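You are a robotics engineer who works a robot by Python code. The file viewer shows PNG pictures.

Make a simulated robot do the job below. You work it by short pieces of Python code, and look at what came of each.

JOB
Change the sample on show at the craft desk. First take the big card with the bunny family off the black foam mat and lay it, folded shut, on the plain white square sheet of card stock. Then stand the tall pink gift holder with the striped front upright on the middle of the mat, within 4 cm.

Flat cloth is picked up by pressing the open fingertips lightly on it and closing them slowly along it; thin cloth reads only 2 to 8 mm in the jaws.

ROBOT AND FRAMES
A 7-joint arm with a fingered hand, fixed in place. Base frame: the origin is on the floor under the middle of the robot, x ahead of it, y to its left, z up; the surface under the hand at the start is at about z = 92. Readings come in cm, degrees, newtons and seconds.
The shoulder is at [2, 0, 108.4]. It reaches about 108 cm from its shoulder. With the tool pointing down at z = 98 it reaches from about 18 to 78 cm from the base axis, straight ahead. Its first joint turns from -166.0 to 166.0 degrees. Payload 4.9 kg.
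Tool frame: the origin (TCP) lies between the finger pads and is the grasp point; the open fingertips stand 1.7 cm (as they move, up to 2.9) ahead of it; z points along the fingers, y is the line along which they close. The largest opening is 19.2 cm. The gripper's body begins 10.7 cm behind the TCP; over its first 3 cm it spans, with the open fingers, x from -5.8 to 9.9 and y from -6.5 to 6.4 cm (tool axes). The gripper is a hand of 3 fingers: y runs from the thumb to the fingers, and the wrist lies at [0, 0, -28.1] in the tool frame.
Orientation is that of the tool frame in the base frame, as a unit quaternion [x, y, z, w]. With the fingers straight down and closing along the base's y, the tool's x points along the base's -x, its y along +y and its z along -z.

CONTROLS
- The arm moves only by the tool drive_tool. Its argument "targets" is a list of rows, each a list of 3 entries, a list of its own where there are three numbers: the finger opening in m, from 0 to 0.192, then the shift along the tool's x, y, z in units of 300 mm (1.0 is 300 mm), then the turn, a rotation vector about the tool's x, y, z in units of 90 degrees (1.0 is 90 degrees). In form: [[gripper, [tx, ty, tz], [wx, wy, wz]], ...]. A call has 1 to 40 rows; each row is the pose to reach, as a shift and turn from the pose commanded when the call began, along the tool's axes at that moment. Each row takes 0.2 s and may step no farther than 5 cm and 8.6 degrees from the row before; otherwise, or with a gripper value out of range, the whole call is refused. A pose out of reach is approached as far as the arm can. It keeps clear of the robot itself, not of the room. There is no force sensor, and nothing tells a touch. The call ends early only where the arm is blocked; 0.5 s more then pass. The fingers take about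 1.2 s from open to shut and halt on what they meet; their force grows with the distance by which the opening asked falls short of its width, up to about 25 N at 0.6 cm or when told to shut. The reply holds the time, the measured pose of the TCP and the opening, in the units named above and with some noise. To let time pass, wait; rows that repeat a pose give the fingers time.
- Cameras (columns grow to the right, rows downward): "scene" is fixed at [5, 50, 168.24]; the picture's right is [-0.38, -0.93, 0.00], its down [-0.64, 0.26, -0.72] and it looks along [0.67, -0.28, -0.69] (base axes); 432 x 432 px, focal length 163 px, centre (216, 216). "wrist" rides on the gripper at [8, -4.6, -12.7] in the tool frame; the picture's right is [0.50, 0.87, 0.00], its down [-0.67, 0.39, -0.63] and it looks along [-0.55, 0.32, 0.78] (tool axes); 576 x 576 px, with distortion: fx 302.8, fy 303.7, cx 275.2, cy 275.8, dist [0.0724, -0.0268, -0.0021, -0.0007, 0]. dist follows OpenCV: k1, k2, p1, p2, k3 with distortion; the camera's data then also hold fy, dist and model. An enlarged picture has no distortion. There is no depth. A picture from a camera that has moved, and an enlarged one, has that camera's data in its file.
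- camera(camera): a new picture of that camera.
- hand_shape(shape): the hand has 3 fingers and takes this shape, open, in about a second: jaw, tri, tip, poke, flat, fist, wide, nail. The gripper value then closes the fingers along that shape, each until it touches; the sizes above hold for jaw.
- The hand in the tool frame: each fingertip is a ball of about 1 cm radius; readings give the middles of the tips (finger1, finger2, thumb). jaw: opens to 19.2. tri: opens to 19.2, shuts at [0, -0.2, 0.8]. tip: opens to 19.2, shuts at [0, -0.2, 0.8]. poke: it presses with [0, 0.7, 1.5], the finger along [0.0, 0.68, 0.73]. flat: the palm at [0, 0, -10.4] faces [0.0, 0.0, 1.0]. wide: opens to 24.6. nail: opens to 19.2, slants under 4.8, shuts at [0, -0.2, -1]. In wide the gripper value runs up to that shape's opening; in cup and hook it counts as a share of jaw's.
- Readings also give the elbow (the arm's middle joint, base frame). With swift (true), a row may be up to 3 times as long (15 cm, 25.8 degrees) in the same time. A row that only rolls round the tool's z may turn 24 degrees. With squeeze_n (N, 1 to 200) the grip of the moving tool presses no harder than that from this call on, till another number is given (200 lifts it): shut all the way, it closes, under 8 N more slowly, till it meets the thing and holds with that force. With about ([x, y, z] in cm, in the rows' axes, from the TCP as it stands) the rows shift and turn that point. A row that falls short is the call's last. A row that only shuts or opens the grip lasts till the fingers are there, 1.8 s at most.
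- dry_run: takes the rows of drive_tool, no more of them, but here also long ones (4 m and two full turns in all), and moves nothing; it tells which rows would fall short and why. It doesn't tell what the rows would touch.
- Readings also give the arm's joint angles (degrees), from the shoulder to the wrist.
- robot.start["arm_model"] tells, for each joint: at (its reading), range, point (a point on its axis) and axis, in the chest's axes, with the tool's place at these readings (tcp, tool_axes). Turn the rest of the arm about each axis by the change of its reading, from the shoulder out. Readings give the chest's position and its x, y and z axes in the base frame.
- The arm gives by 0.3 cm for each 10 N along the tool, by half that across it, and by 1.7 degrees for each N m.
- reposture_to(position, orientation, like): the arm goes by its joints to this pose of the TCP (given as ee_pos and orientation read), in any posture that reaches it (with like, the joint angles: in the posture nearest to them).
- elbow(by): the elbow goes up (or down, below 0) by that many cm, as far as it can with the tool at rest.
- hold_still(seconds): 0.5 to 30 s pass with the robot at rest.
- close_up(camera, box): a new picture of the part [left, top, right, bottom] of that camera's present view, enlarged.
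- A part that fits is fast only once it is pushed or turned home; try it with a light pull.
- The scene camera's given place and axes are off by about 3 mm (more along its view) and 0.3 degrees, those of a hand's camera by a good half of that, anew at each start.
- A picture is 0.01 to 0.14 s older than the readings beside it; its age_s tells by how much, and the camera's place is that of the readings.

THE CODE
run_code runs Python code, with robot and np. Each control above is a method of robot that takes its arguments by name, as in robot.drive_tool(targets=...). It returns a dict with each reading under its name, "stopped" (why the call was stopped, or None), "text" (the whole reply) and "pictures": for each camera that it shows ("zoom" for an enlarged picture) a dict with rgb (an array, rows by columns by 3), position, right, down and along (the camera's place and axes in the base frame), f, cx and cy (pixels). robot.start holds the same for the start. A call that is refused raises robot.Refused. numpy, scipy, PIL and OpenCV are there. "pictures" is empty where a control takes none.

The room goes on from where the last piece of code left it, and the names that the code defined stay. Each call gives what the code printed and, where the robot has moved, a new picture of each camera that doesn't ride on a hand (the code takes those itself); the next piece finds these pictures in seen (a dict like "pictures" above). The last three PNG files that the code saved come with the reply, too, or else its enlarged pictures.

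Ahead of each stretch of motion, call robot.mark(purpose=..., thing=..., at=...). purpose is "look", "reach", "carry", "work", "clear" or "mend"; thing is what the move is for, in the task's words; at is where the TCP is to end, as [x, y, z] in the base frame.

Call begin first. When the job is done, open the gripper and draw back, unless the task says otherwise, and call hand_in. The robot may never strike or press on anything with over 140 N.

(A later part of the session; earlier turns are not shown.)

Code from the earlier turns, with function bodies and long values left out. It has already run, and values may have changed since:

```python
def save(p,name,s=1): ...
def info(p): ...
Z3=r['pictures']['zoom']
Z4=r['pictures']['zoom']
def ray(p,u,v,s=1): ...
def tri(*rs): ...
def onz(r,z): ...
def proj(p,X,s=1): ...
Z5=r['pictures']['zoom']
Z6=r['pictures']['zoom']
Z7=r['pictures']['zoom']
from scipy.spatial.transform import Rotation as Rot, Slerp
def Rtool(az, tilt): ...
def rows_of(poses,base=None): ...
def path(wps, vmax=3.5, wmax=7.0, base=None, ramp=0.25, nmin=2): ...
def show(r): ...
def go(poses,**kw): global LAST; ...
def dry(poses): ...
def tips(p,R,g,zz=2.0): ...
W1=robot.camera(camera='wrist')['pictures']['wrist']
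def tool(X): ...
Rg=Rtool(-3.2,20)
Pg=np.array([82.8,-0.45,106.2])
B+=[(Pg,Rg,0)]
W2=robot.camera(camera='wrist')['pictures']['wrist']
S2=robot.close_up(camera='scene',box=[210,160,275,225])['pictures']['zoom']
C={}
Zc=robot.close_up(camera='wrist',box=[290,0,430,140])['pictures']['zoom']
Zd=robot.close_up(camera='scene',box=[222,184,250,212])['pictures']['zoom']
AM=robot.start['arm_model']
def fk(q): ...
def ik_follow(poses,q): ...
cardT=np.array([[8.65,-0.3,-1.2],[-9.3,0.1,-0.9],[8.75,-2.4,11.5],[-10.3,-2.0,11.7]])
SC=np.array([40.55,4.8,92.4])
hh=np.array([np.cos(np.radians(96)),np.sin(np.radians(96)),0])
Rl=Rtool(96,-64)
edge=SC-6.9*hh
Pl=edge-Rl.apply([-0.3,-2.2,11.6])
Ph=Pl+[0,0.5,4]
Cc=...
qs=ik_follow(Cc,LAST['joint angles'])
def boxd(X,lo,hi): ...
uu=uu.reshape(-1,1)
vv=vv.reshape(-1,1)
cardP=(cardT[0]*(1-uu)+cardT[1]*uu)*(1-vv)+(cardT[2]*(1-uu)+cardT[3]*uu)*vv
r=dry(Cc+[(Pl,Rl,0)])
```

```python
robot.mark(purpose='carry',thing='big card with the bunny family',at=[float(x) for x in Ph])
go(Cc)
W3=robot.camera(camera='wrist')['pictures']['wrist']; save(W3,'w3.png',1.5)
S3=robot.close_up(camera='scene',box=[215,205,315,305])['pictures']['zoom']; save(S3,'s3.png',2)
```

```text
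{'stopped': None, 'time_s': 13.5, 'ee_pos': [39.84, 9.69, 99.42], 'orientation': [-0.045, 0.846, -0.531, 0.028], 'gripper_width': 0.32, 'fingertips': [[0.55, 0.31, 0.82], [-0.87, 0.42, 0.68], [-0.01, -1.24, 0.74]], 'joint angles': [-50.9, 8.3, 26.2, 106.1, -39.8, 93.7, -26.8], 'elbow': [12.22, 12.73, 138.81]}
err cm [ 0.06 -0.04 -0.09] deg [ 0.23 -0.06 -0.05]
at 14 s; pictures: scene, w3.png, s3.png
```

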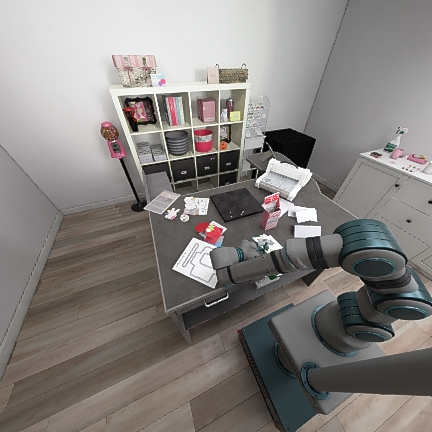

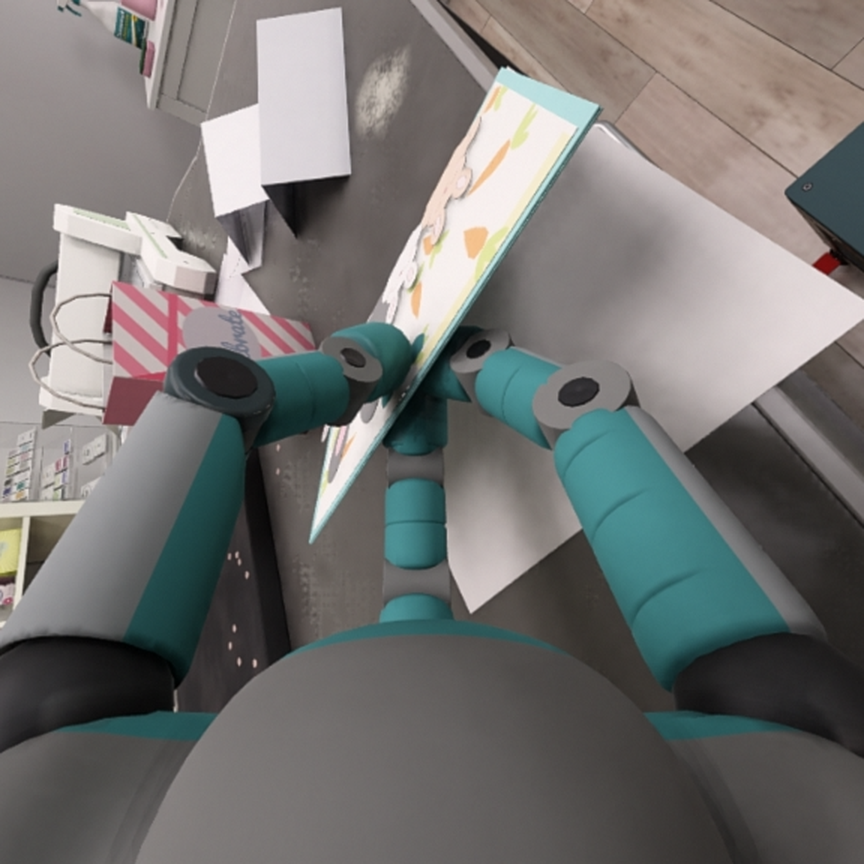

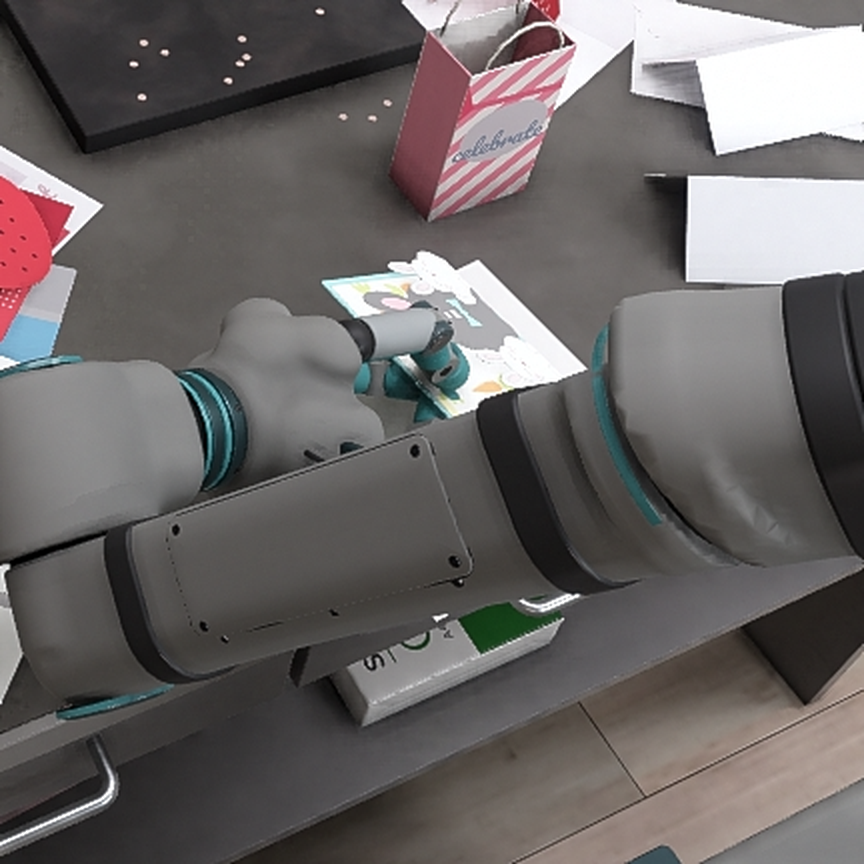

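```python
from scipy.optimize import least_squares
Rm=Rot.from_quat(LAST['orientation']);pm=np.array(LAST['ee_pos'])
Ze=robot.close_up(camera='wrist',box=[290,20,420,150])['pictures']['zoom']; save(Ze,'ze.png',1.5)
Zf=robot.close_up(camera='scene',box=[247,226,287,266])['pictures']['zoom']; save(Zf,'zf.png',2)
M={'TL':[8.9,0,0],'TR':[-8.9,0,0],'BL':[8.9,0,12.7],'BR':[-8.9,0,12.7]}
def fit(obs,pm,Rm):
    def res(x):
        R=Rm*Rot.from_rotvec(x[3:]);p=pm+Rm.apply(x[:3])
        o=[(proj(c,p+R.apply(M[n]),s)[0]-uv)/s for n,c,uv,s in obs]
        # pinch point lies in the card's plane
        o.append([20*R.inv().apply(pm+Rm.apply([0,-0.4,0.8])-p)[1]])
        return np.concatenate(o)
    s=least_squares(res,[0,0,-1,0,0,0]); x=s.x
    print(x[:3].round(2),np.degrees(x[3:]).round(1),s.fun.round(1))
    R=Rm*Rot.from_rotvec(x[3:]);p=pm+Rm.apply(x[:3])
    for n in M: print(n,(p+R.apply(M[n])).round(2),Rm.inv().apply(p+R.apply(M[n])-pm).round(2))
fit([('TL',W3,(599,105),1.5),('TR',W3,(311,544),1.5),('BL',W3,(503,67),1.5),('TR',S3,(321,281),2)],pm,Rm)
print('sheet corners',onz(ray(W3,471,613,1.5),92.3),tri(ray(W3,471,613,1.5),ray(Z5,98,288,2)))
```

```text
[-0.05 -0.33 -0.83] [ 0.7 -0.3 -1.5] [-0.3 -0.1 -1.2 -0.3 -0.  -0.3 -0.7  1.  -1.1]
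TL [ 30.99   9.22 100.27] [ 8.85 -0.56 -0.79]
TR [48.66 11.37 99.88] [-8.95 -0.09 -0.86]
BL [32.27 -2.21 94.88] [ 8.79 -0.71 11.91]
BR [ 4.993e+01 -6.000e-02  9.449e+01] [-9.   -0.24 11.84]
sheet corners [48.63 15.74 92.3 ] (array([49.03, 15.64, 91.99]), [0.07, 0.07])
at 14 s; pictures: ze.png, zf.png
```

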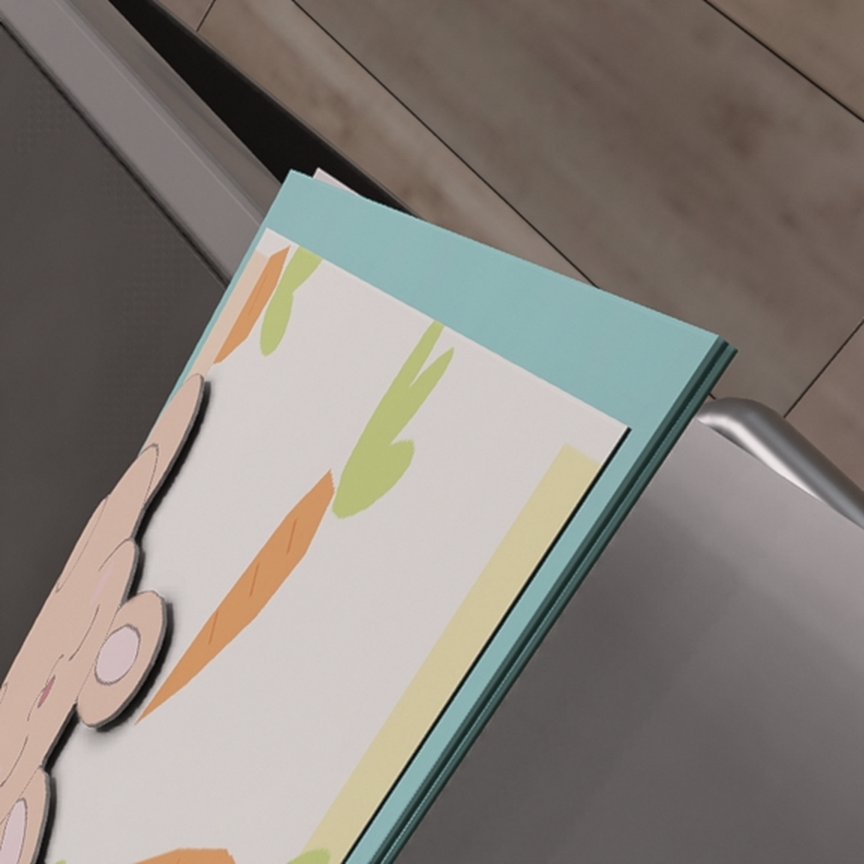

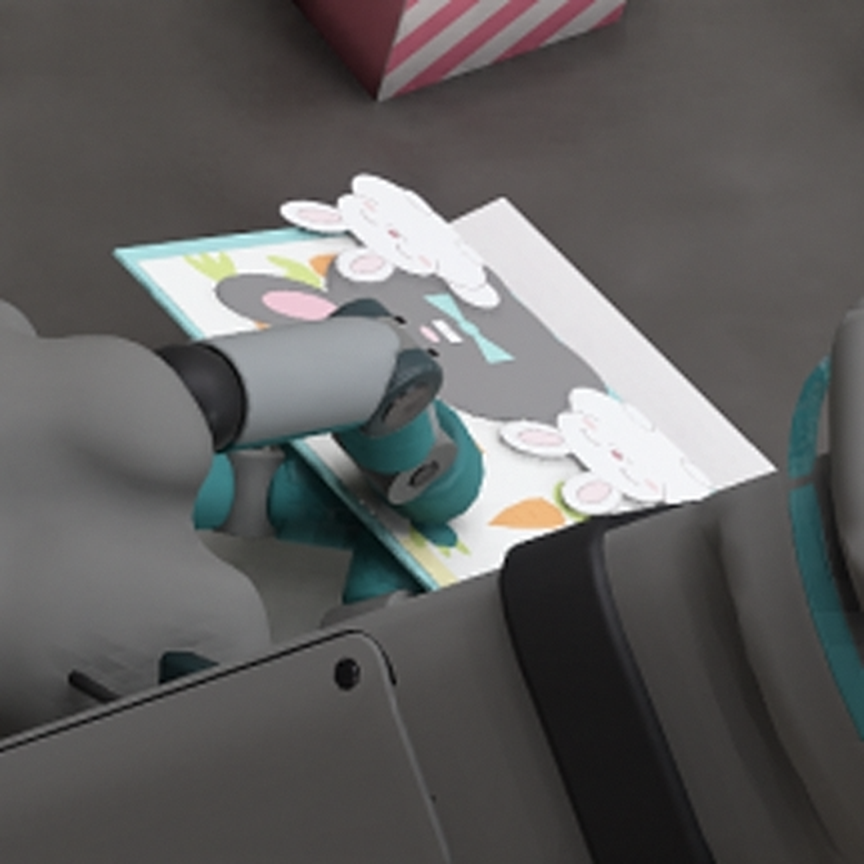

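```python
Pl=np.array([39.85,9.45,95.45])
robot.mark(purpose='carry',thing='big card with the bunny family',at=[float(x) for x in Pl])
D=path([(np.array([39.88,9.15,97.3]),Rl,0),(Pl,Rl,0)],vmax=1.0)
print(len(D)); go(D)
W4=robot.camera(camera='wrist')['pictures']['wrist']; save(W4,'w4.png',1.5)
S4=robot.close_up(camera='scene',box=[235,220,295,280])['pictures']['zoom']; save(S4,'s4.png',2)
```

```text
6
{'stopped': None, 'time_s': 15.0, 'ee_pos': [39.85, 9.4, 95.37], 'orientation': [-0.045, 0.846, -0.531, 0.028], 'gripper_width': 0.32, 'fingertips': [[0.55, 0.31, 0.82], [-0.87, 0.42, 0.68], [-0.01, -1.24, 0.74]], 'joint angles': [-50.6, 11.6, 28.2, 105.4, -39.8, 90.3, -24.0], 'elbow': [13.65, 14.19, 137.41]}
err cm [ 0.   -0.05 -0.08] deg [ 0.23 -0.06 -0.05]
at 15 s; pictures: scene, w4.png, s4.png
```

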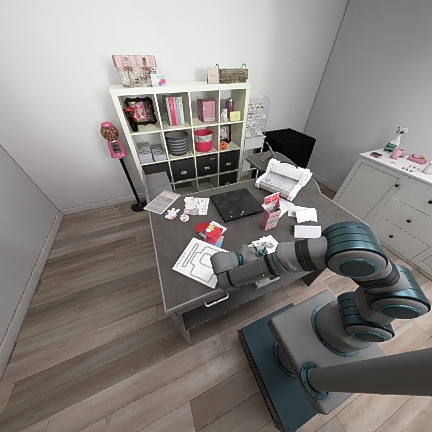

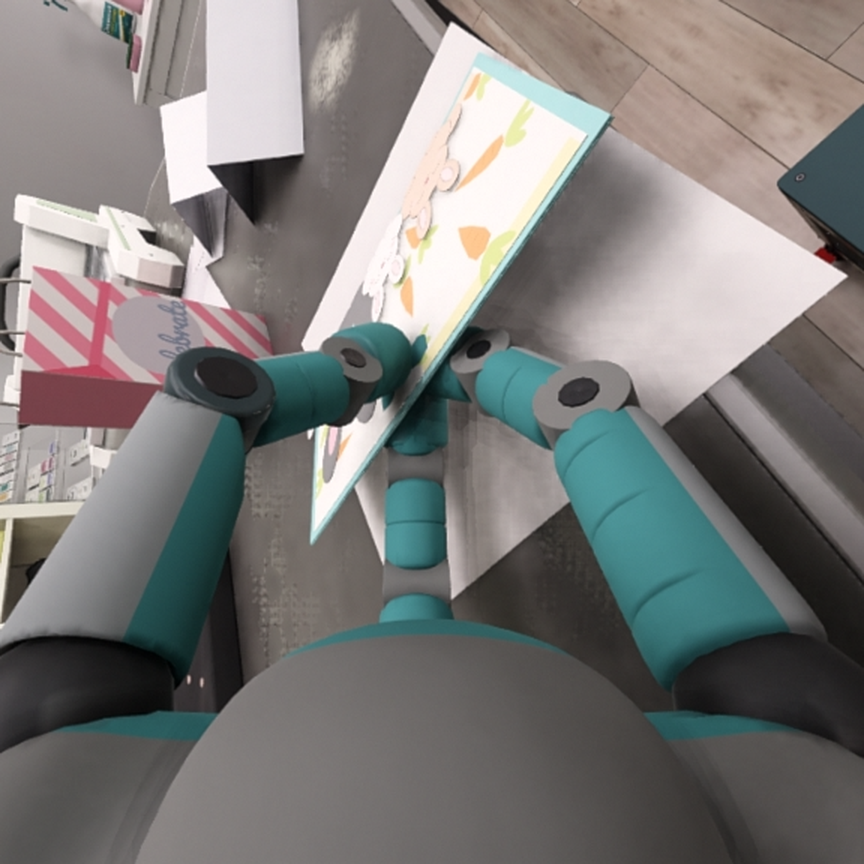

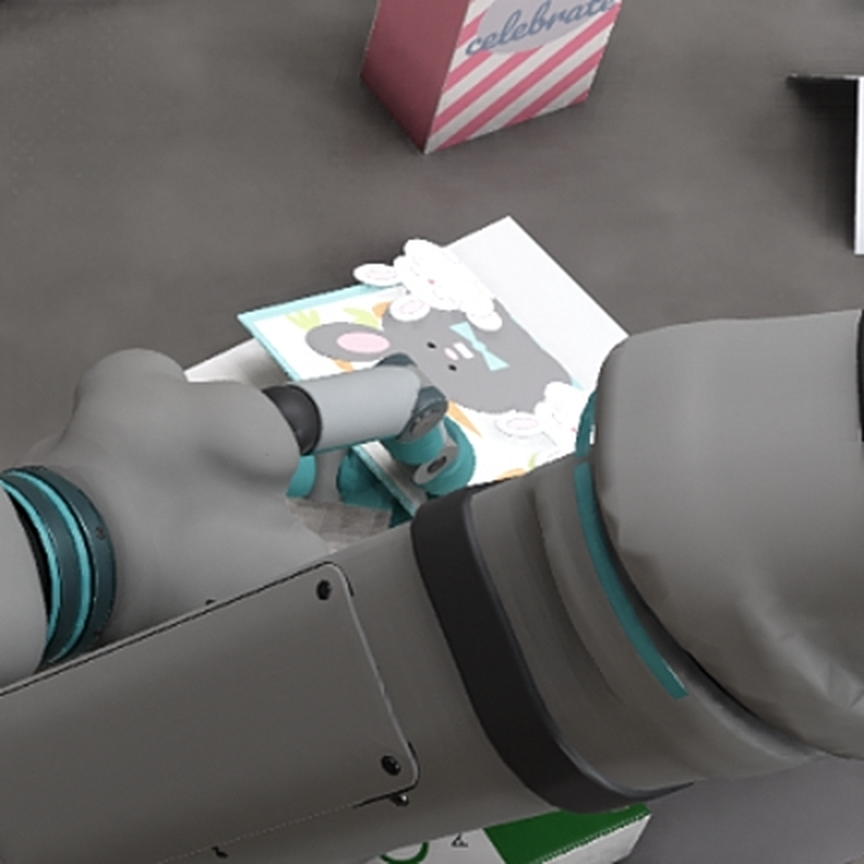

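```python
Rm=Rot.from_quat(LAST['orientation']);pm=np.array(LAST['ee_pos'])
fit([('TL',W4,(611,115),1.5),('TR',W4,(312,545),1.5),('BL',W4,(479,53),1.5),('TR',S4,(237,317),2)],pm,Rm)
print('sheet',tri(ray(W4,847,276,1.5),ray(Z5,378,641,2)),tri(ray(W4,451,22,1.5),ray(Z5,740,428,2)),tri(ray(W4,452,600,1.5),ray(Z5,98,288,2)),onz(ray(S4,509,216,2),92.3))
mid0=Pl+Rl.apply([0,0.45,0.8]); print(mid0)
E=[(Pl,Rl,1.8)]
for g,e,w,dz in [(4,29,.45,-.45),(6.2,32,.95,-.45),(8.4,35,1.5,-.45),(10.6,38,2.1,-.45),(12.8,41,2.9,-.45),(14.5,44,3.9,-.4),(15,47,5,0),(15,50,5.8,1),(15,52,6.1,2)]:
    R=Rtool(96,e-90); E.append((mid0+w*hh+[0,0,dz]-R.apply([0,(g/2+1)/2,0.8]),R,g))
for p,R,g in E: print(p.round(2),g,tips(p,R,g,0.8).round(1).tolist())
dry(E)
```

```text
[-0.04 -0.09 -0.95] [ 7.7 -0.8  0.2] [-0.3 -0.2 -2.6 -1.9  0.1 -0.4 -2.8  1.7 -1.4]
TL [30.96  9.17 95.8 ] [ 8.86 -0.08 -0.83]
TR [48.64 11.26 95.93] [-8.93 -0.11 -1.08]
BL [32.41 -2.82 91.87] [ 8.69 -1.78 11.75]
BR [50.08 -0.73 92.  ] [-9.1  -1.81 11.51]
sheet (array([30.28, 13.66, 91.84]), [0.16, 0.16]) (array([32.48, -6.71, 91.47]), [0.0, 0.0]) (array([51.49, 13.99, 87.12]), [0.61, 0.61]) [51.1  -4.23 92.3 ]
[39.90453963  8.93109008 94.69484576]
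[39.85  9.45 95.45] 1.8 [[38.2, 9.0, 94.2], [41.5, 9.3, 94.2], [40.0, 7.9, 96.8]]
[39.86  9.35 95.94] 4 [[37.3, 9.1, 94.2], [42.4, 9.7, 94.2], [40.1, 7.2, 98.2]]
[39.85  9.47 96.41] 6.2 [[36.3, 9.5, 94.2], [43.3, 10.2, 94.2], [40.1, 6.6, 99.5]]
[39.84  9.59 96.83] 8.4 [[35.3, 10.0, 94.2], [44.2, 10.9, 94.2], [40.2, 6.0, 100.6]]
[39.82  9.72 97.22] 10.6 [[34.3, 10.4, 94.2], [45.1, 11.6, 94.2], [40.3, 5.2, 101.7]]
[39.79 10.   97.56] 12.8 [[33.2, 11.1, 94.2], [46.0, 12.5, 94.2], [40.4, 4.6, 102.6]]
[39.74 10.53 97.82] 14.5 [[32.4, 12.1, 94.3], [46.6, 13.6, 94.3], [40.4, 4.3, 103.2]]
[39.65 11.36 98.18] 15 [[32.1, 13.1, 94.7], [46.7, 14.7, 94.7], [40.4, 4.6, 103.4]]
[39.58 11.97 99.04] 15 [[32.0, 13.9, 95.7], [46.6, 15.5, 95.7], [40.3, 5.0, 103.9]]
[39.57 12.16 99.94] 15 [[31.9, 14.2, 96.7], [46.6, 15.8, 96.7], [40.3, 5.0, 104.5]]
every row is in reach
fingertips at the last pose, as now bent (base frame): [[39.0, 11.9, 99.1], [40.5, 12.2, 99.1], [39.8, 10.7, 100.2]]
at 15 s; pictures: scene
```

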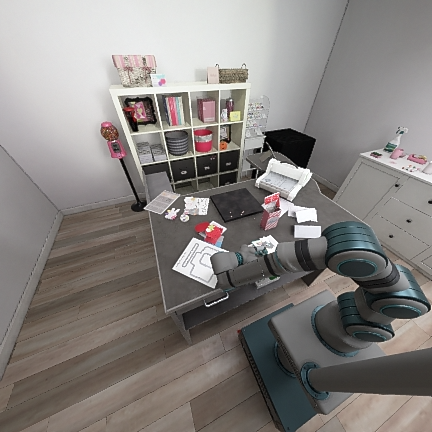

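```python
robot.mark(purpose='clear',thing='big card with the bunny family',at=[float(x) for x in E[-1][0]])
go(E)
W5=robot.camera(camera='wrist')['pictures']['wrist']; save(W5,'w5.png',1.5)
S5=robot.close_up(camera='scene',box=[235,220,305,290])['pictures']['zoom']; save(S5,'s5.png',2)
```

```text
{'stopped': None, 'time_s': 18.0, 'ee_pos': [39.51, 12.26, 99.79], 'orientation': [-0.049, 0.945, -0.324, 0.017], 'gripper_width': 14.87, 'fingertips': [[7.26, 4.18, 0.87], [-7.28, 4.22, 0.84], [0.0, -8.43, 0.83]], 'joint angles': [-46.9, -3.7, 22.3, 109.5, -28.1, 80.3, -37.1], 'elbow': [7.63, 6.08, 142.51]}
err cm [-0.06  0.1  -0.15] deg [-0.15  0.02  0.06]
at 18 s; pictures: scene, w5.png, s5.png
```

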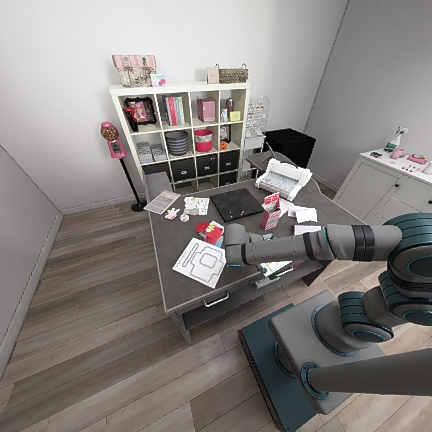

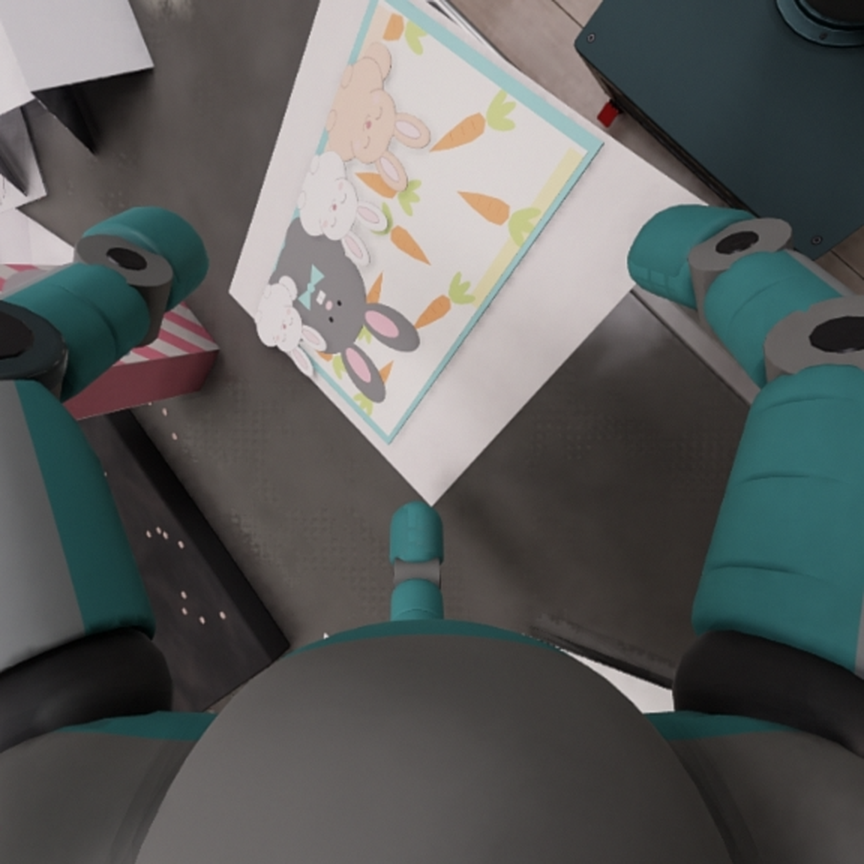

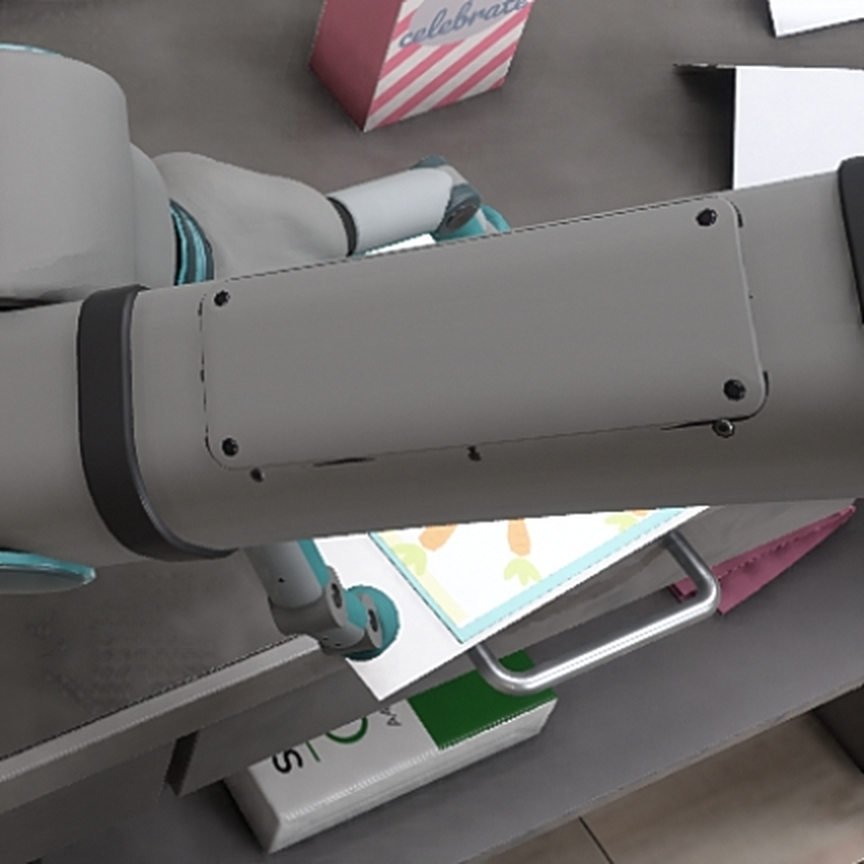

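```python
Zg=robot.close_up(camera='wrist',box=[230,0,410,180])['pictures']['zoom']; save(Zg,'zg.png',1.5)
Zh=robot.close_up(camera='wrist',box=[140,160,310,330])['pictures']['zoom']; save(Zh,'zh.png',1.5)
Zi=robot.close_up(camera='scene',box=[262,252,298,288])['pictures']['zoom']; save(Zi,'zi.png',2)
print('TL',tri(ray(W5,604,143,1.5),ray(S5,464,644,2)),'TR',onz(ray(W5,389,445,1.5),92.3))
```

```text
TL (array([30.97,  9.18, 92.14]), [0.18, 0.18]) TR [48.46 11.4  92.3 ]
at 18 s; pictures: zg.png, zh.png, zi.png
```

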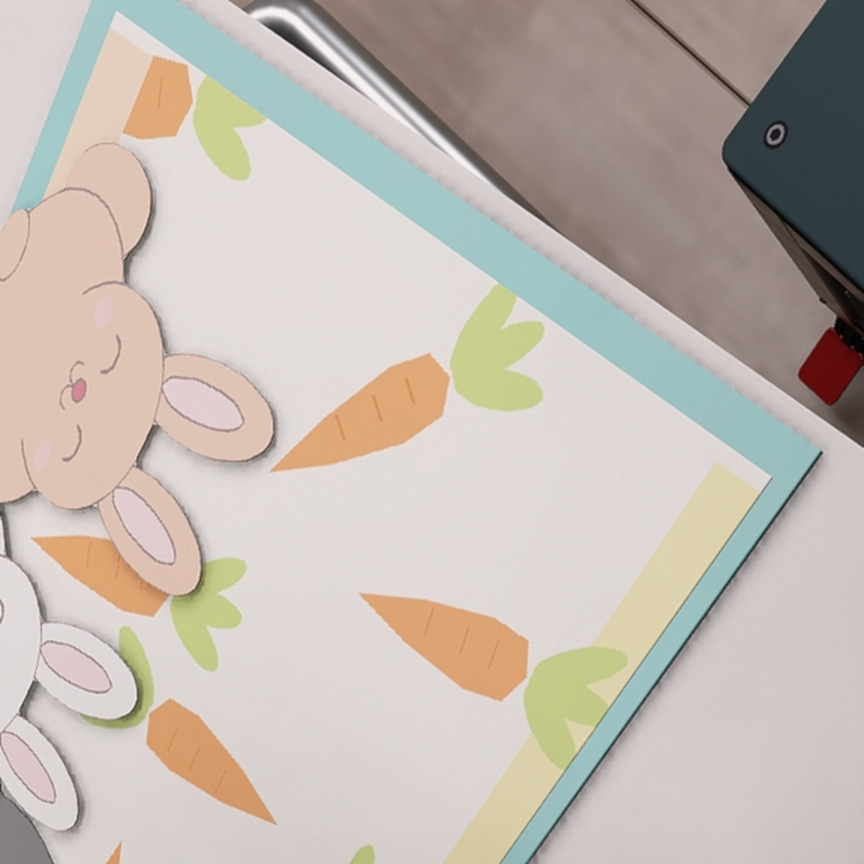

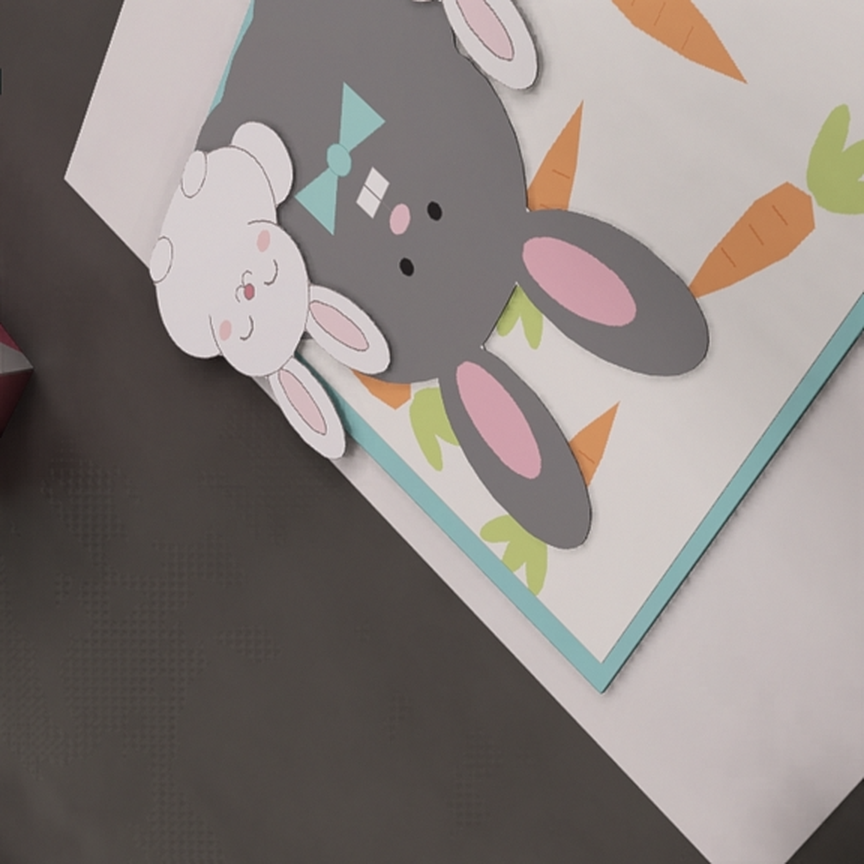

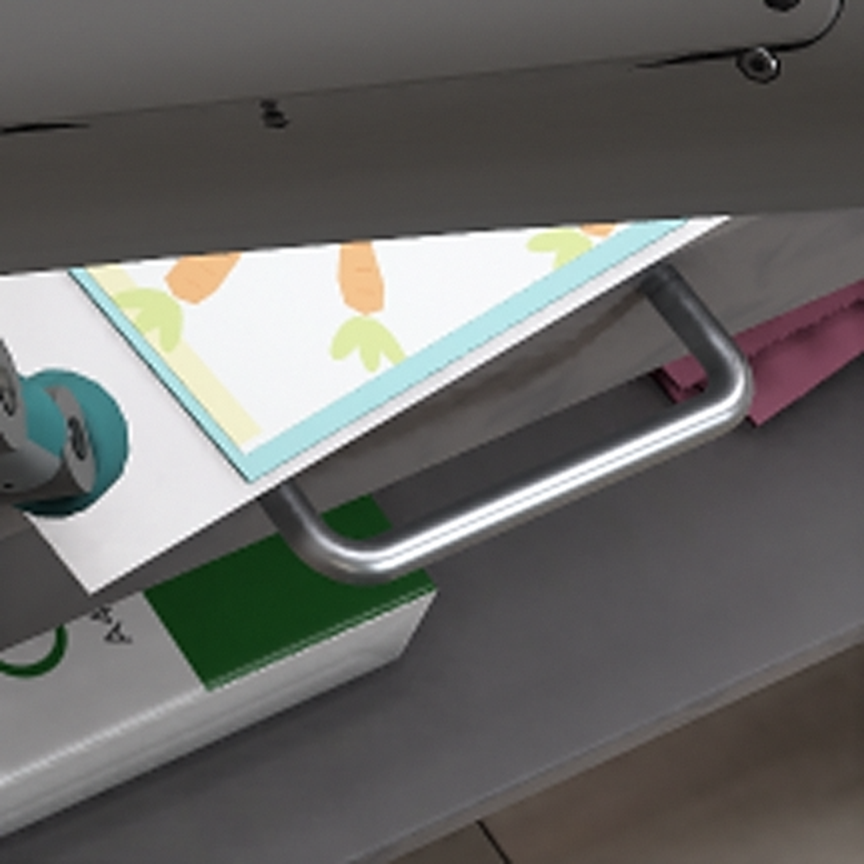

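```python
print('top FL',tri(ray(Z4,336,498,2),ray(Z7,657,599,1.5),ray(W4,21,371,1.5),ray(W3,112,376,1.5)))
print('top FR',tri(ray(Z4,549,434,2),ray(Z7,291,422,1.5),ray(W4,33,267,1.5),ray(W3,112,282,1.5)))
print('top BL',tri(ray(Z4,249,406,2),ray(Z7,515,756,1.5),ray(W4,19,424,1.5),ray(W3,103,423,1.5)))
print('top BR',tri(ray(Z4,455,347,2),ray(Z7,168,604,1.5)))
print('bot FR',tri(ray(Z4,445,725,2),ray(Z7,294,117,1.5),ray(W4,265,315,1.5)))
print('bot FL',tri(ray(Z4,250,790,2),ray(Z7,568,268,1.5),ray(W5,220,349,1.5)))
print('front handle',tri(ray(Z4,480,393,2),ray(Z7,500,622,1.5)))
def Rbag(a): return Rot.from_euler('y',-a,degrees=True)*Rtool(90,0)
Rb=Rbag(17); print(Rb.as_matrix().round(2))
def fingerpts(p,R,g):
    r=g/2+1; out=[]
    for ang in (30,150,270):
        c,s=np.cos(np.radians(ang)),np.sin(np.radians(ang))
        k=np.array([[r,.8],[r+1.7,-2.0],[max(r+2.4,5),-5.7],[5.5,-11]])
        for i in range(3):
            for t in np.linspace(0,1,4):
                rr,z=k[i]*(1-t)+k[i+1]*t; out.append([rr*c,rr*s,z])
    return np.array(p)+R.apply(out)
def bagd(X): return np.minimum(boxd(X,[55.2,-11.15,92],[60.2,-2.75,106.4]),boxd(X,[55.2,-10.2,106],[60.2,-3.7,110.9]))
Pb=np.array([57.7,-7.85,103.6])-Rb.apply([0,0,0.8]); Pb0=Pb+[0,0,7]
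F=path([([45,7,109],Rot.from_euler('y',-5,degrees=True)*Rtool(94,-20),14),([53,-3,115],Rot.from_euler('y',-13,degrees=True)*Rtool(91,-4),13),([57.0,-7.4,113.5],Rbag(16.5),12.3),(Pb0,Rb,12)],vmax=3.5,wmax=7.5)
for q in F: print(q[0].round(1),round(q[2],1),(bagd(fingerpts(*q)).min()-1.4).round(1),fingerpts(*q)[:,2].min().round(1))
Pm=np.array([84.0,1.85-0.92,103.6+2.3])-Rb.apply([0,0,0.8])
dry(F+[(Pb,Rb,10),(Pb+[2,1,5],Rb,7),(Pm+[-1,0,2.5],Rb,7),(Pm,Rb,7),(Pm+[-1.5,0,6],Rbag(22),14)])
for q in ik_follow([(Pb0,Rb,1),(Pb,Rb,1),((Pb+Pm)/2+[0,0,3],Rb,1),(Pm+[-1,0,2.5],Rb,7),(Pm,Rb,1)],LAST['joint angles']): print(q.round(0))
```

```text
top FL (array([ 55.49,  -2.73, 106.12]), [0.31, 0.17, 0.25, 0.06])
top FR (array([ 55.53, -11.09, 106.08]), [0.36, 0.18, 0.21, 0.09])
top BL (array([ 60.38,  -2.77, 106.08]), [0.32, 0.21, 0.23, 0.16])
top BR (array([ 60.08, -11.06, 106.55]), [0.01, 0.01])
bot FR (array([ 55.34, -11.12,  92.03]), [0.34, 0.19, 0.27])
bot FL (array([55.28, -2.71, 92.29]), [0.2, 0.01, 0.2])
front handle (array([ 54.99,  -7.04, 109.94]), [0.07, 0.07])
[[-0.96  0.    0.29]
 [ 0.    1.    0.  ]
 [-0.29  0.   -0.96]]
[ 39.8  12.  100.4] 15.0 15.1 97.1
[ 40.3  11.6 101.6] 14.8 14.4 98.4
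[ 41.3  10.7 103.5] 14.6 13.2 100.5
[ 42.8   9.3 106. ] 14.4 11.6 103.1
[ 44.4   7.6 108.3] 14.1 9.6 105.6
[ 46.2   5.7 110.3] 13.8 7.5 107.6
[ 47.9   3.5 112.1] 13.6 6.0 109.5
[ 49.7   1.2 113.7] 13.4 4.8 111.1
[ 51.6  -1.3 114.7] 13.2 3.8 112.2
[ 53.7  -3.8 114.9] 12.9 2.7 112.4
[ 55.8  -6.1 114.4] 12.6 2.9 111.9
[ 57.1  -7.5 113.2] 12.2 2.3 110.6
[ 57.4  -7.8 111.8] 12.1 2.0 109.3
[ 57.5  -7.8 111.4] 12.0 1.9 108.8
every row is in reach
fingertips at the last pose, as now bent (base frame): [[75.8, 5.2, 109.2], [89.4, 5.2, 114.6], [82.6, -7.4, 111.9]]
[  1.  -3.  12.  95.   0.  60. -91.]
[  1.  -3.  15.  99.   0.  51. -91.]
[ -3.  19.  10.  73.  -1.  62. -86.]
[ -6.  52.  -2.  35.  -2.  78. -84.]
[ -6.  54.  -1.  34.  -2.  77. -84.]
at 18 s; pictures: scene
```

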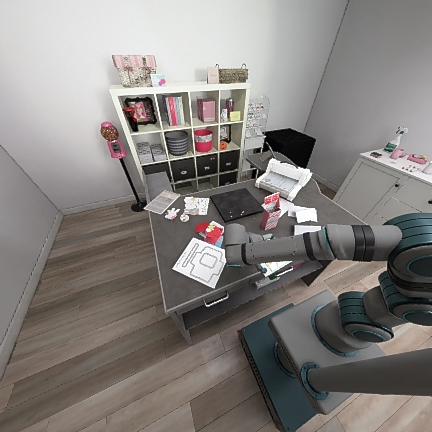

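```python
robot.mark(purpose='reach',thing='tall pink gift holder',at=[float(x) for x in Pb0])
go(F)
W6=robot.camera(camera='wrist')['pictures']['wrist']; save(W6,'w6.png',1.5)
S6=robot.close_up(camera='scene',box=[235,160,315,240])['pictures']['zoom']; save(S6,'s6.png',2)
S6b=robot.close_up(camera='scene',box=[235,225,305,295])['pictures']['zoom']; save(S6b,'s6b.png',2)
```

```text
{'stopped': None, 'time_s': 21.1, 'ee_pos': [57.53, -7.75, 111.17], 'orientation': [0.0, 0.989, -0.001, 0.146], 'gripper_width': 12.01, 'fingertips': [[6.0, 3.56, 0.73], [-6.0, 3.48, 0.7], [-0.01, -6.94, 0.84]], 'joint angles': [1.1, -3.9, 13.2, 93.4, 0.2, 60.4, -91.2], 'elbow': [7.64, -0.41, 143.62]}
err cm [ 0.06  0.1  -0.2 ] deg [ 0.11  0.2  -0.02]
at 21 s; pictures: scene, w6.png, s6.png, s6b.png
```

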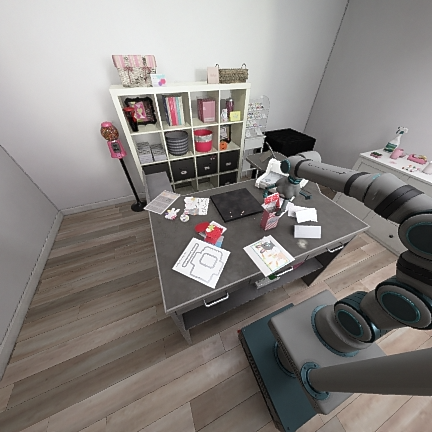

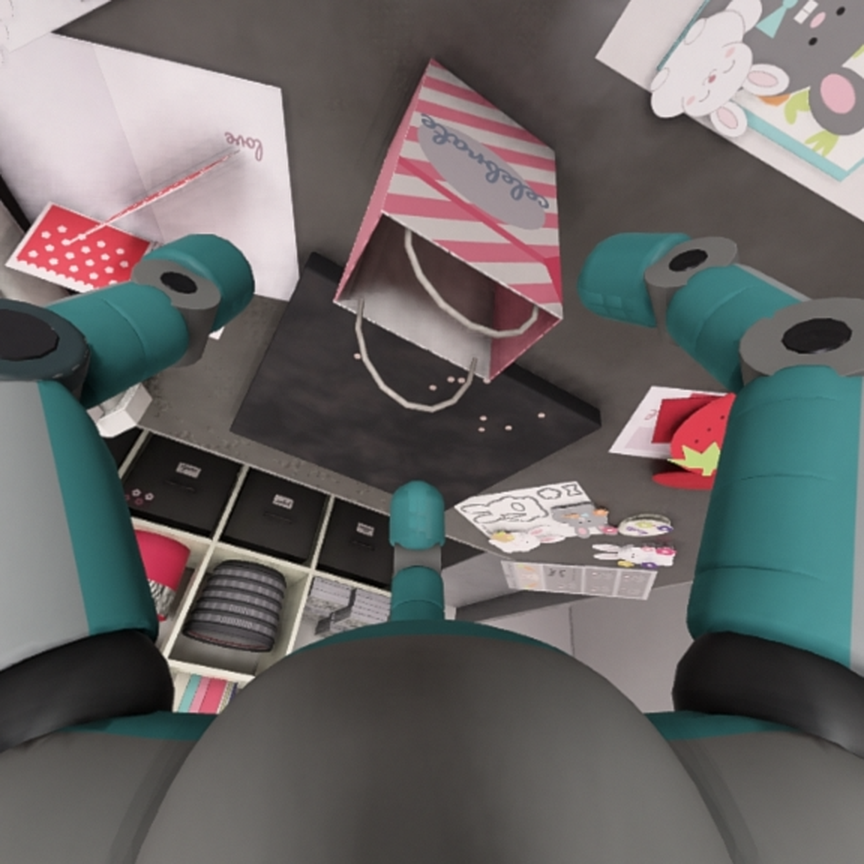

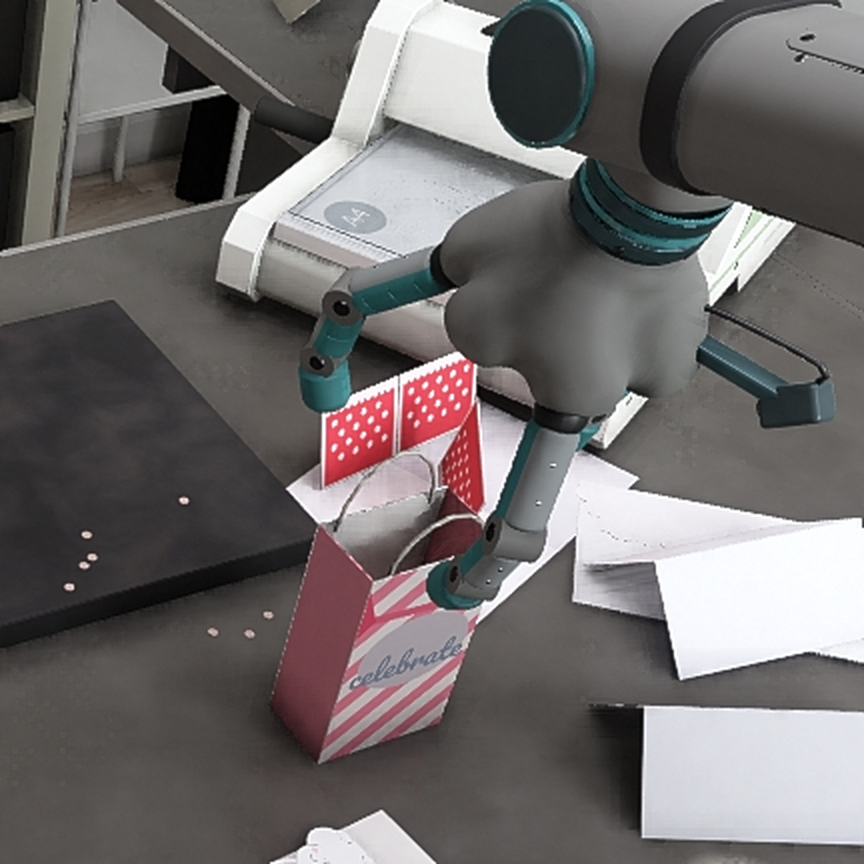

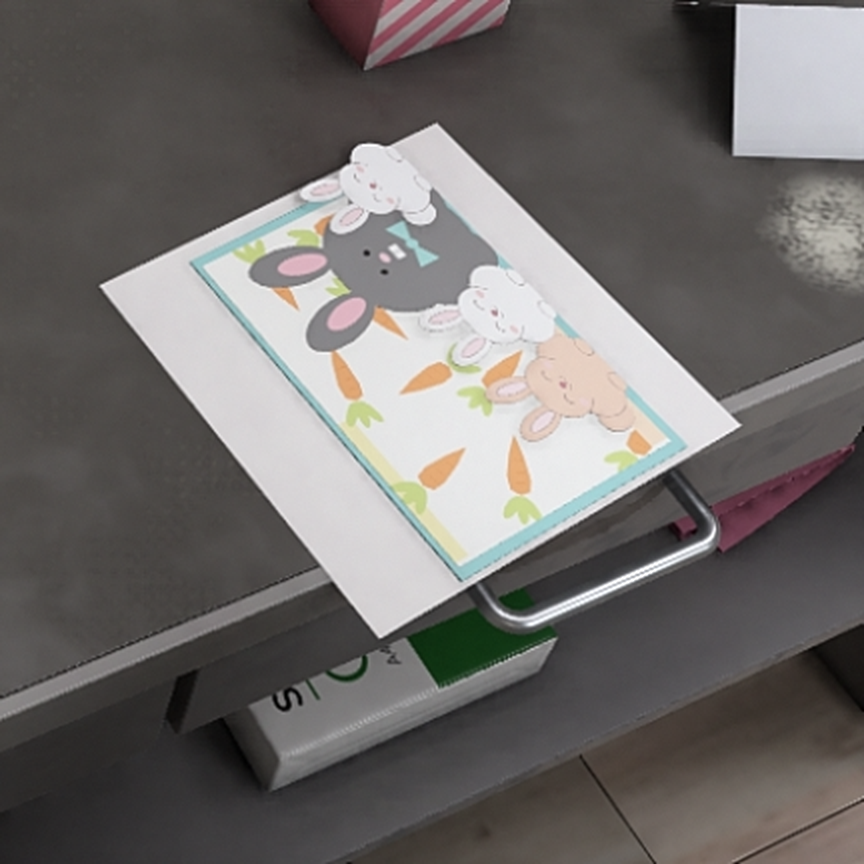

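```python
for n,a,b in [('FL',(336,498),(563,318)),('FR',(549,434),(384,211)),('BL',(249,406),(488,383)),('BR',(455,347),(334,301))]:
    print(n,tri(ray(Z4,*a,2),ray(W6,*b,1.5)),onz(ray(W6,*b,1.5),106.1))
print('bot',onz(ray(W6,433,58,1.5),92.1),onz(ray(W6,555,152,1.5),92.1))
S7=robot.close_up(camera='scene',box=[200,165,280,245])['pictures']['zoom']; save(S7,'s7.png',2)
print('mat FR',tri(ray(S6,114,299,2),ray(W6,231,430,1.5),ray(W1,439,374,1.5),ray(Z3,37,408,1.5)))
print('mat NL',tri(ray(Z6,268,598,2),ray(W6,601,424,1.5),ray(Z3,809,301,1.5)))
for z in (94.3,94.6): print(z,onz(ray(S6,114,299,2),z),onz(ray(Z6,268,598,2),z),onz(ray(Z6,110,335,2),z),(onz(ray(S6,114,299,2),z)+onz(ray(Z6,268,598,2),z))/2)
```

```text
FL (array([ 55.41,  -2.85, 106.47]), [0.02, 0.02]) [ 55.67  -2.6  106.1 ]
FR (array([ 55.21, -10.98, 106.72]), [0.09, 0.09]) [ 55.7 -10.9 106.1]
BL (array([ 60.31,  -2.86, 106.53]), [0.08, 0.08]) [ 60.84  -2.54 106.1 ]
BR (array([ 60.09, -11.02, 106.62]), [0.04, 0.04]) [ 60.64 -10.98 106.1 ]
bot [ 55.61 -10.94  92.1 ] [55.65 -2.61 92.1 ]
mat FR (array([ 97.85, -13.24,  94.5 ]), [0.45, 0.16, 0.34, 0.32])
mat NL (array([70.54, 16.92, 94.35]), [0.33, 0.16, 0.26])
94.3 [ 98.41 -14.    94.3 ] [71.02 16.81 94.3 ] [98.79 16.24 94.3 ] [84.715  1.405 94.3  ]
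94.6 [ 98.03 -13.74  94.6 ] [70.76 16.95 94.6 ] [98.41 16.38 94.6 ] [84.395  1.605 94.6  ]
at 21 s; pictures: s7.png
```

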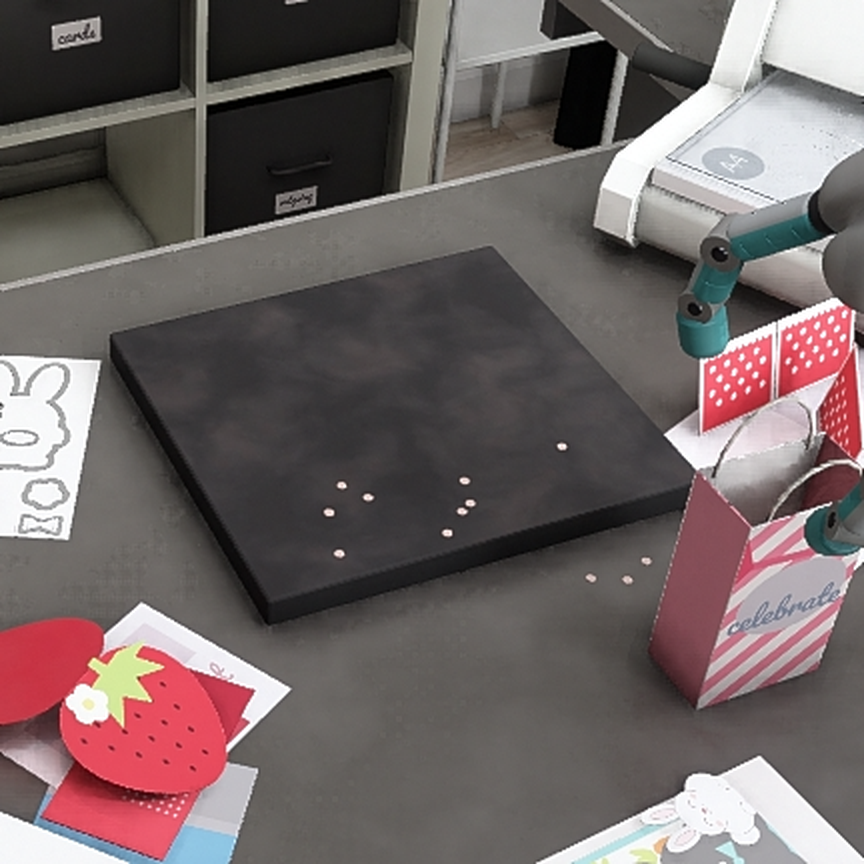

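```python
Pb=np.array([57.62,-7.88,104.45])
robot.mark(purpose='reach',thing='tall pink gift holder',at=[float(x) for x in Pb])
G=path([(Pb+[-0.03,0,3],Rb,11.5),(Pb,Rb,10)],vmax=2.0)
G+=[(Pb,Rb,0)]
go(G,squeeze_n=5)
W7=robot.camera(camera='wrist')['pictures']['wrist']; save(W7,'w7.png',1.5)
S8=robot.close_up(camera='scene',box=[245,175,305,235])['pictures']['zoom']; save(S8,'s8.png',2)
```

```text
{'stopped': None, 'time_s': 24.4, 'ee_pos': [57.78, -7.86, 104.27], 'orientation': [0.0, 0.989, -0.002, 0.147], 'gripper_width': 6.07, 'fingertips': [[3.39, 1.92, 0.73], [-3.43, 1.88, 0.64], [0.03, -3.77, 0.71]], 'joint angles': [1.2, -3.3, 17.2, 97.7, 0.2, 51.5, -91.4], 'elbow': [9.46, -0.14, 143.26]}
err cm [ 0.16  0.02 -0.18] deg [ 0.23  0.09 -0.03]
at 24 s; pictures: scene, w7.png, s8.png
```

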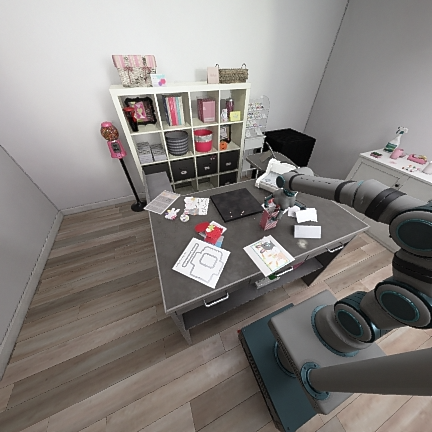

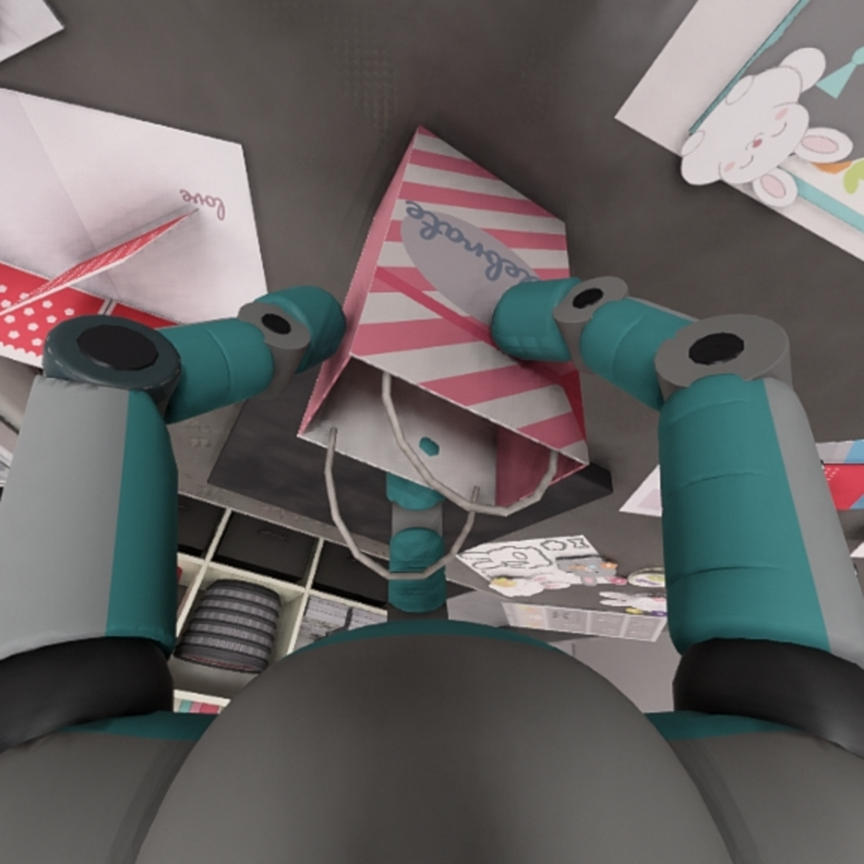

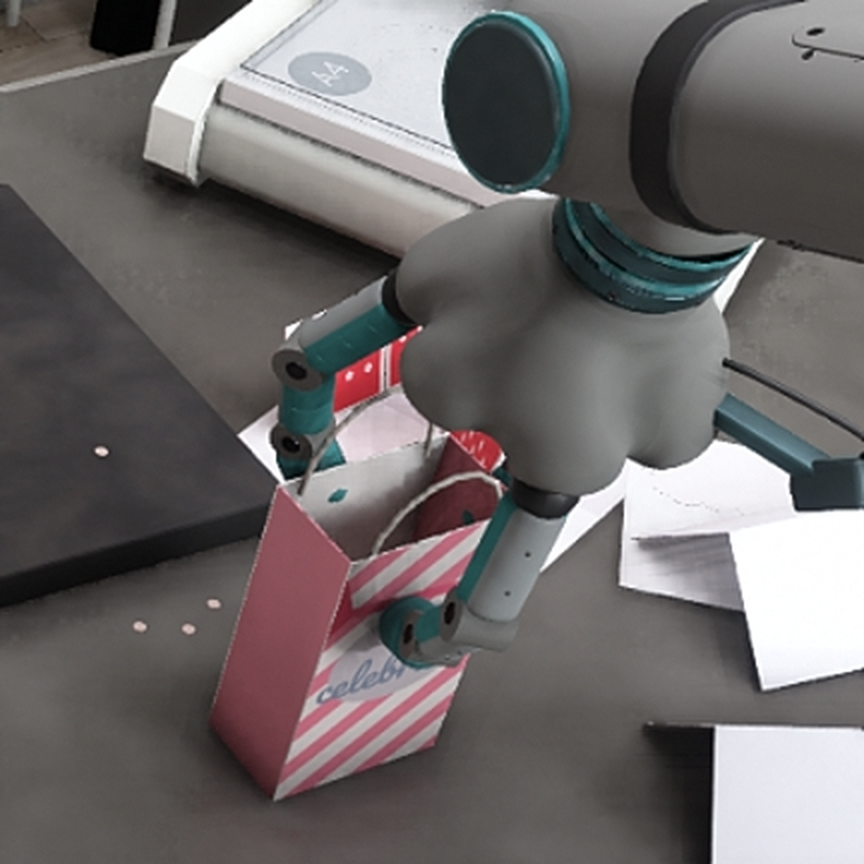

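```python
BM={}
for nz,z in (('t',14.1),('b',0)):
    for n,x,y in (('FL',-2.47,4.18),('FR',-2.47,-4.18),('BL',2.47,4.18),('BR',2.47,-4.18)): BM[nz+n]=[x,y,z]
def fitbag(obs,x0):
    def res(x):
        R=Rot.from_rotvec(x[3:])
        o=[]
        for n,c,uv,s in obs:
            oo,d=ray(c,*uv,s); o.append(np.cross(x[:3]+R.apply(BM[n])-oo,d))
        return np.concatenate(o)
    s=least_squares(res,list(x0)+[0,0,0]); print('base',s.x[:3].round(2),'rot',np.degrees(s.x[3:]).round(1),'rms',np.sqrt(np.mean(s.fun**2)).round(2)); return s.x
b0=fitbag([('tFL',W7,(588,464),1.5),('tFR',W7,(352,355),1.5),('tBR',W7,(297,434),1.5),('bFR',W7,(420,125),1.5),('bFL',W7,(565,220),1.5),
        ('tFL',S8,(351,561),2),('tBL',S8,(277,487),2),('bFL',S8,(275,800),2),('bBL',S8,(210,722),2),('bFR',S8,(435,744),2)],[58,-7,92])
Pm=Pb+np.array([84.1,1.8,0])-np.array([b0[0],b0[1],0])+[0,0,2.25]
Pm0=Pm+[-0.3,0,1.8]; print(Pm,Pm0)
H=path([(Pb+[0.6,0.2,3.2],Rb,0),(Pb+[8,3,6],Rb,0),(Pm+[-5,-1,4],Rb,0),(Pm0,Rb,0)],vmax=3.0)
for q in H: print(q[0].round(1))
dry(H+[(Pm,Rb,0)])
```

```text
base [58.   -6.8  92.43] rot [-0.2 -1.3  0.5] rms 0.09
[ 83.72182757   0.72364371 106.7       ] [ 83.42182757   0.72364371 108.5       ]
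[ 57.6  -7.9 104.9]
[ 57.8  -7.8 106.1]
[ 58.5  -7.6 108.1]
[ 60.9  -6.7 109.4]
[ 63.5  -5.7 110.2]
[ 66.3  -4.6 110.5]
[ 69.1  -3.6 110.6]
[ 71.9  -2.5 110.6]
[ 74.6  -1.5 110.7]
[ 77.5  -0.6 110.7]
[8.020e+01 1.000e-01 1.104e+02]
[ 82.    0.5 109.4]
[ 83.1   0.7 108.7]
[ 83.4   0.7 108.5]
every row is in reach
fingertips at the last pose, as now bent (base frame): [[80.7, 2.8, 105.0], [87.2, 2.7, 107.0], [84.0, -3.0, 106.0]]
at 24 s; pictures: scene
```

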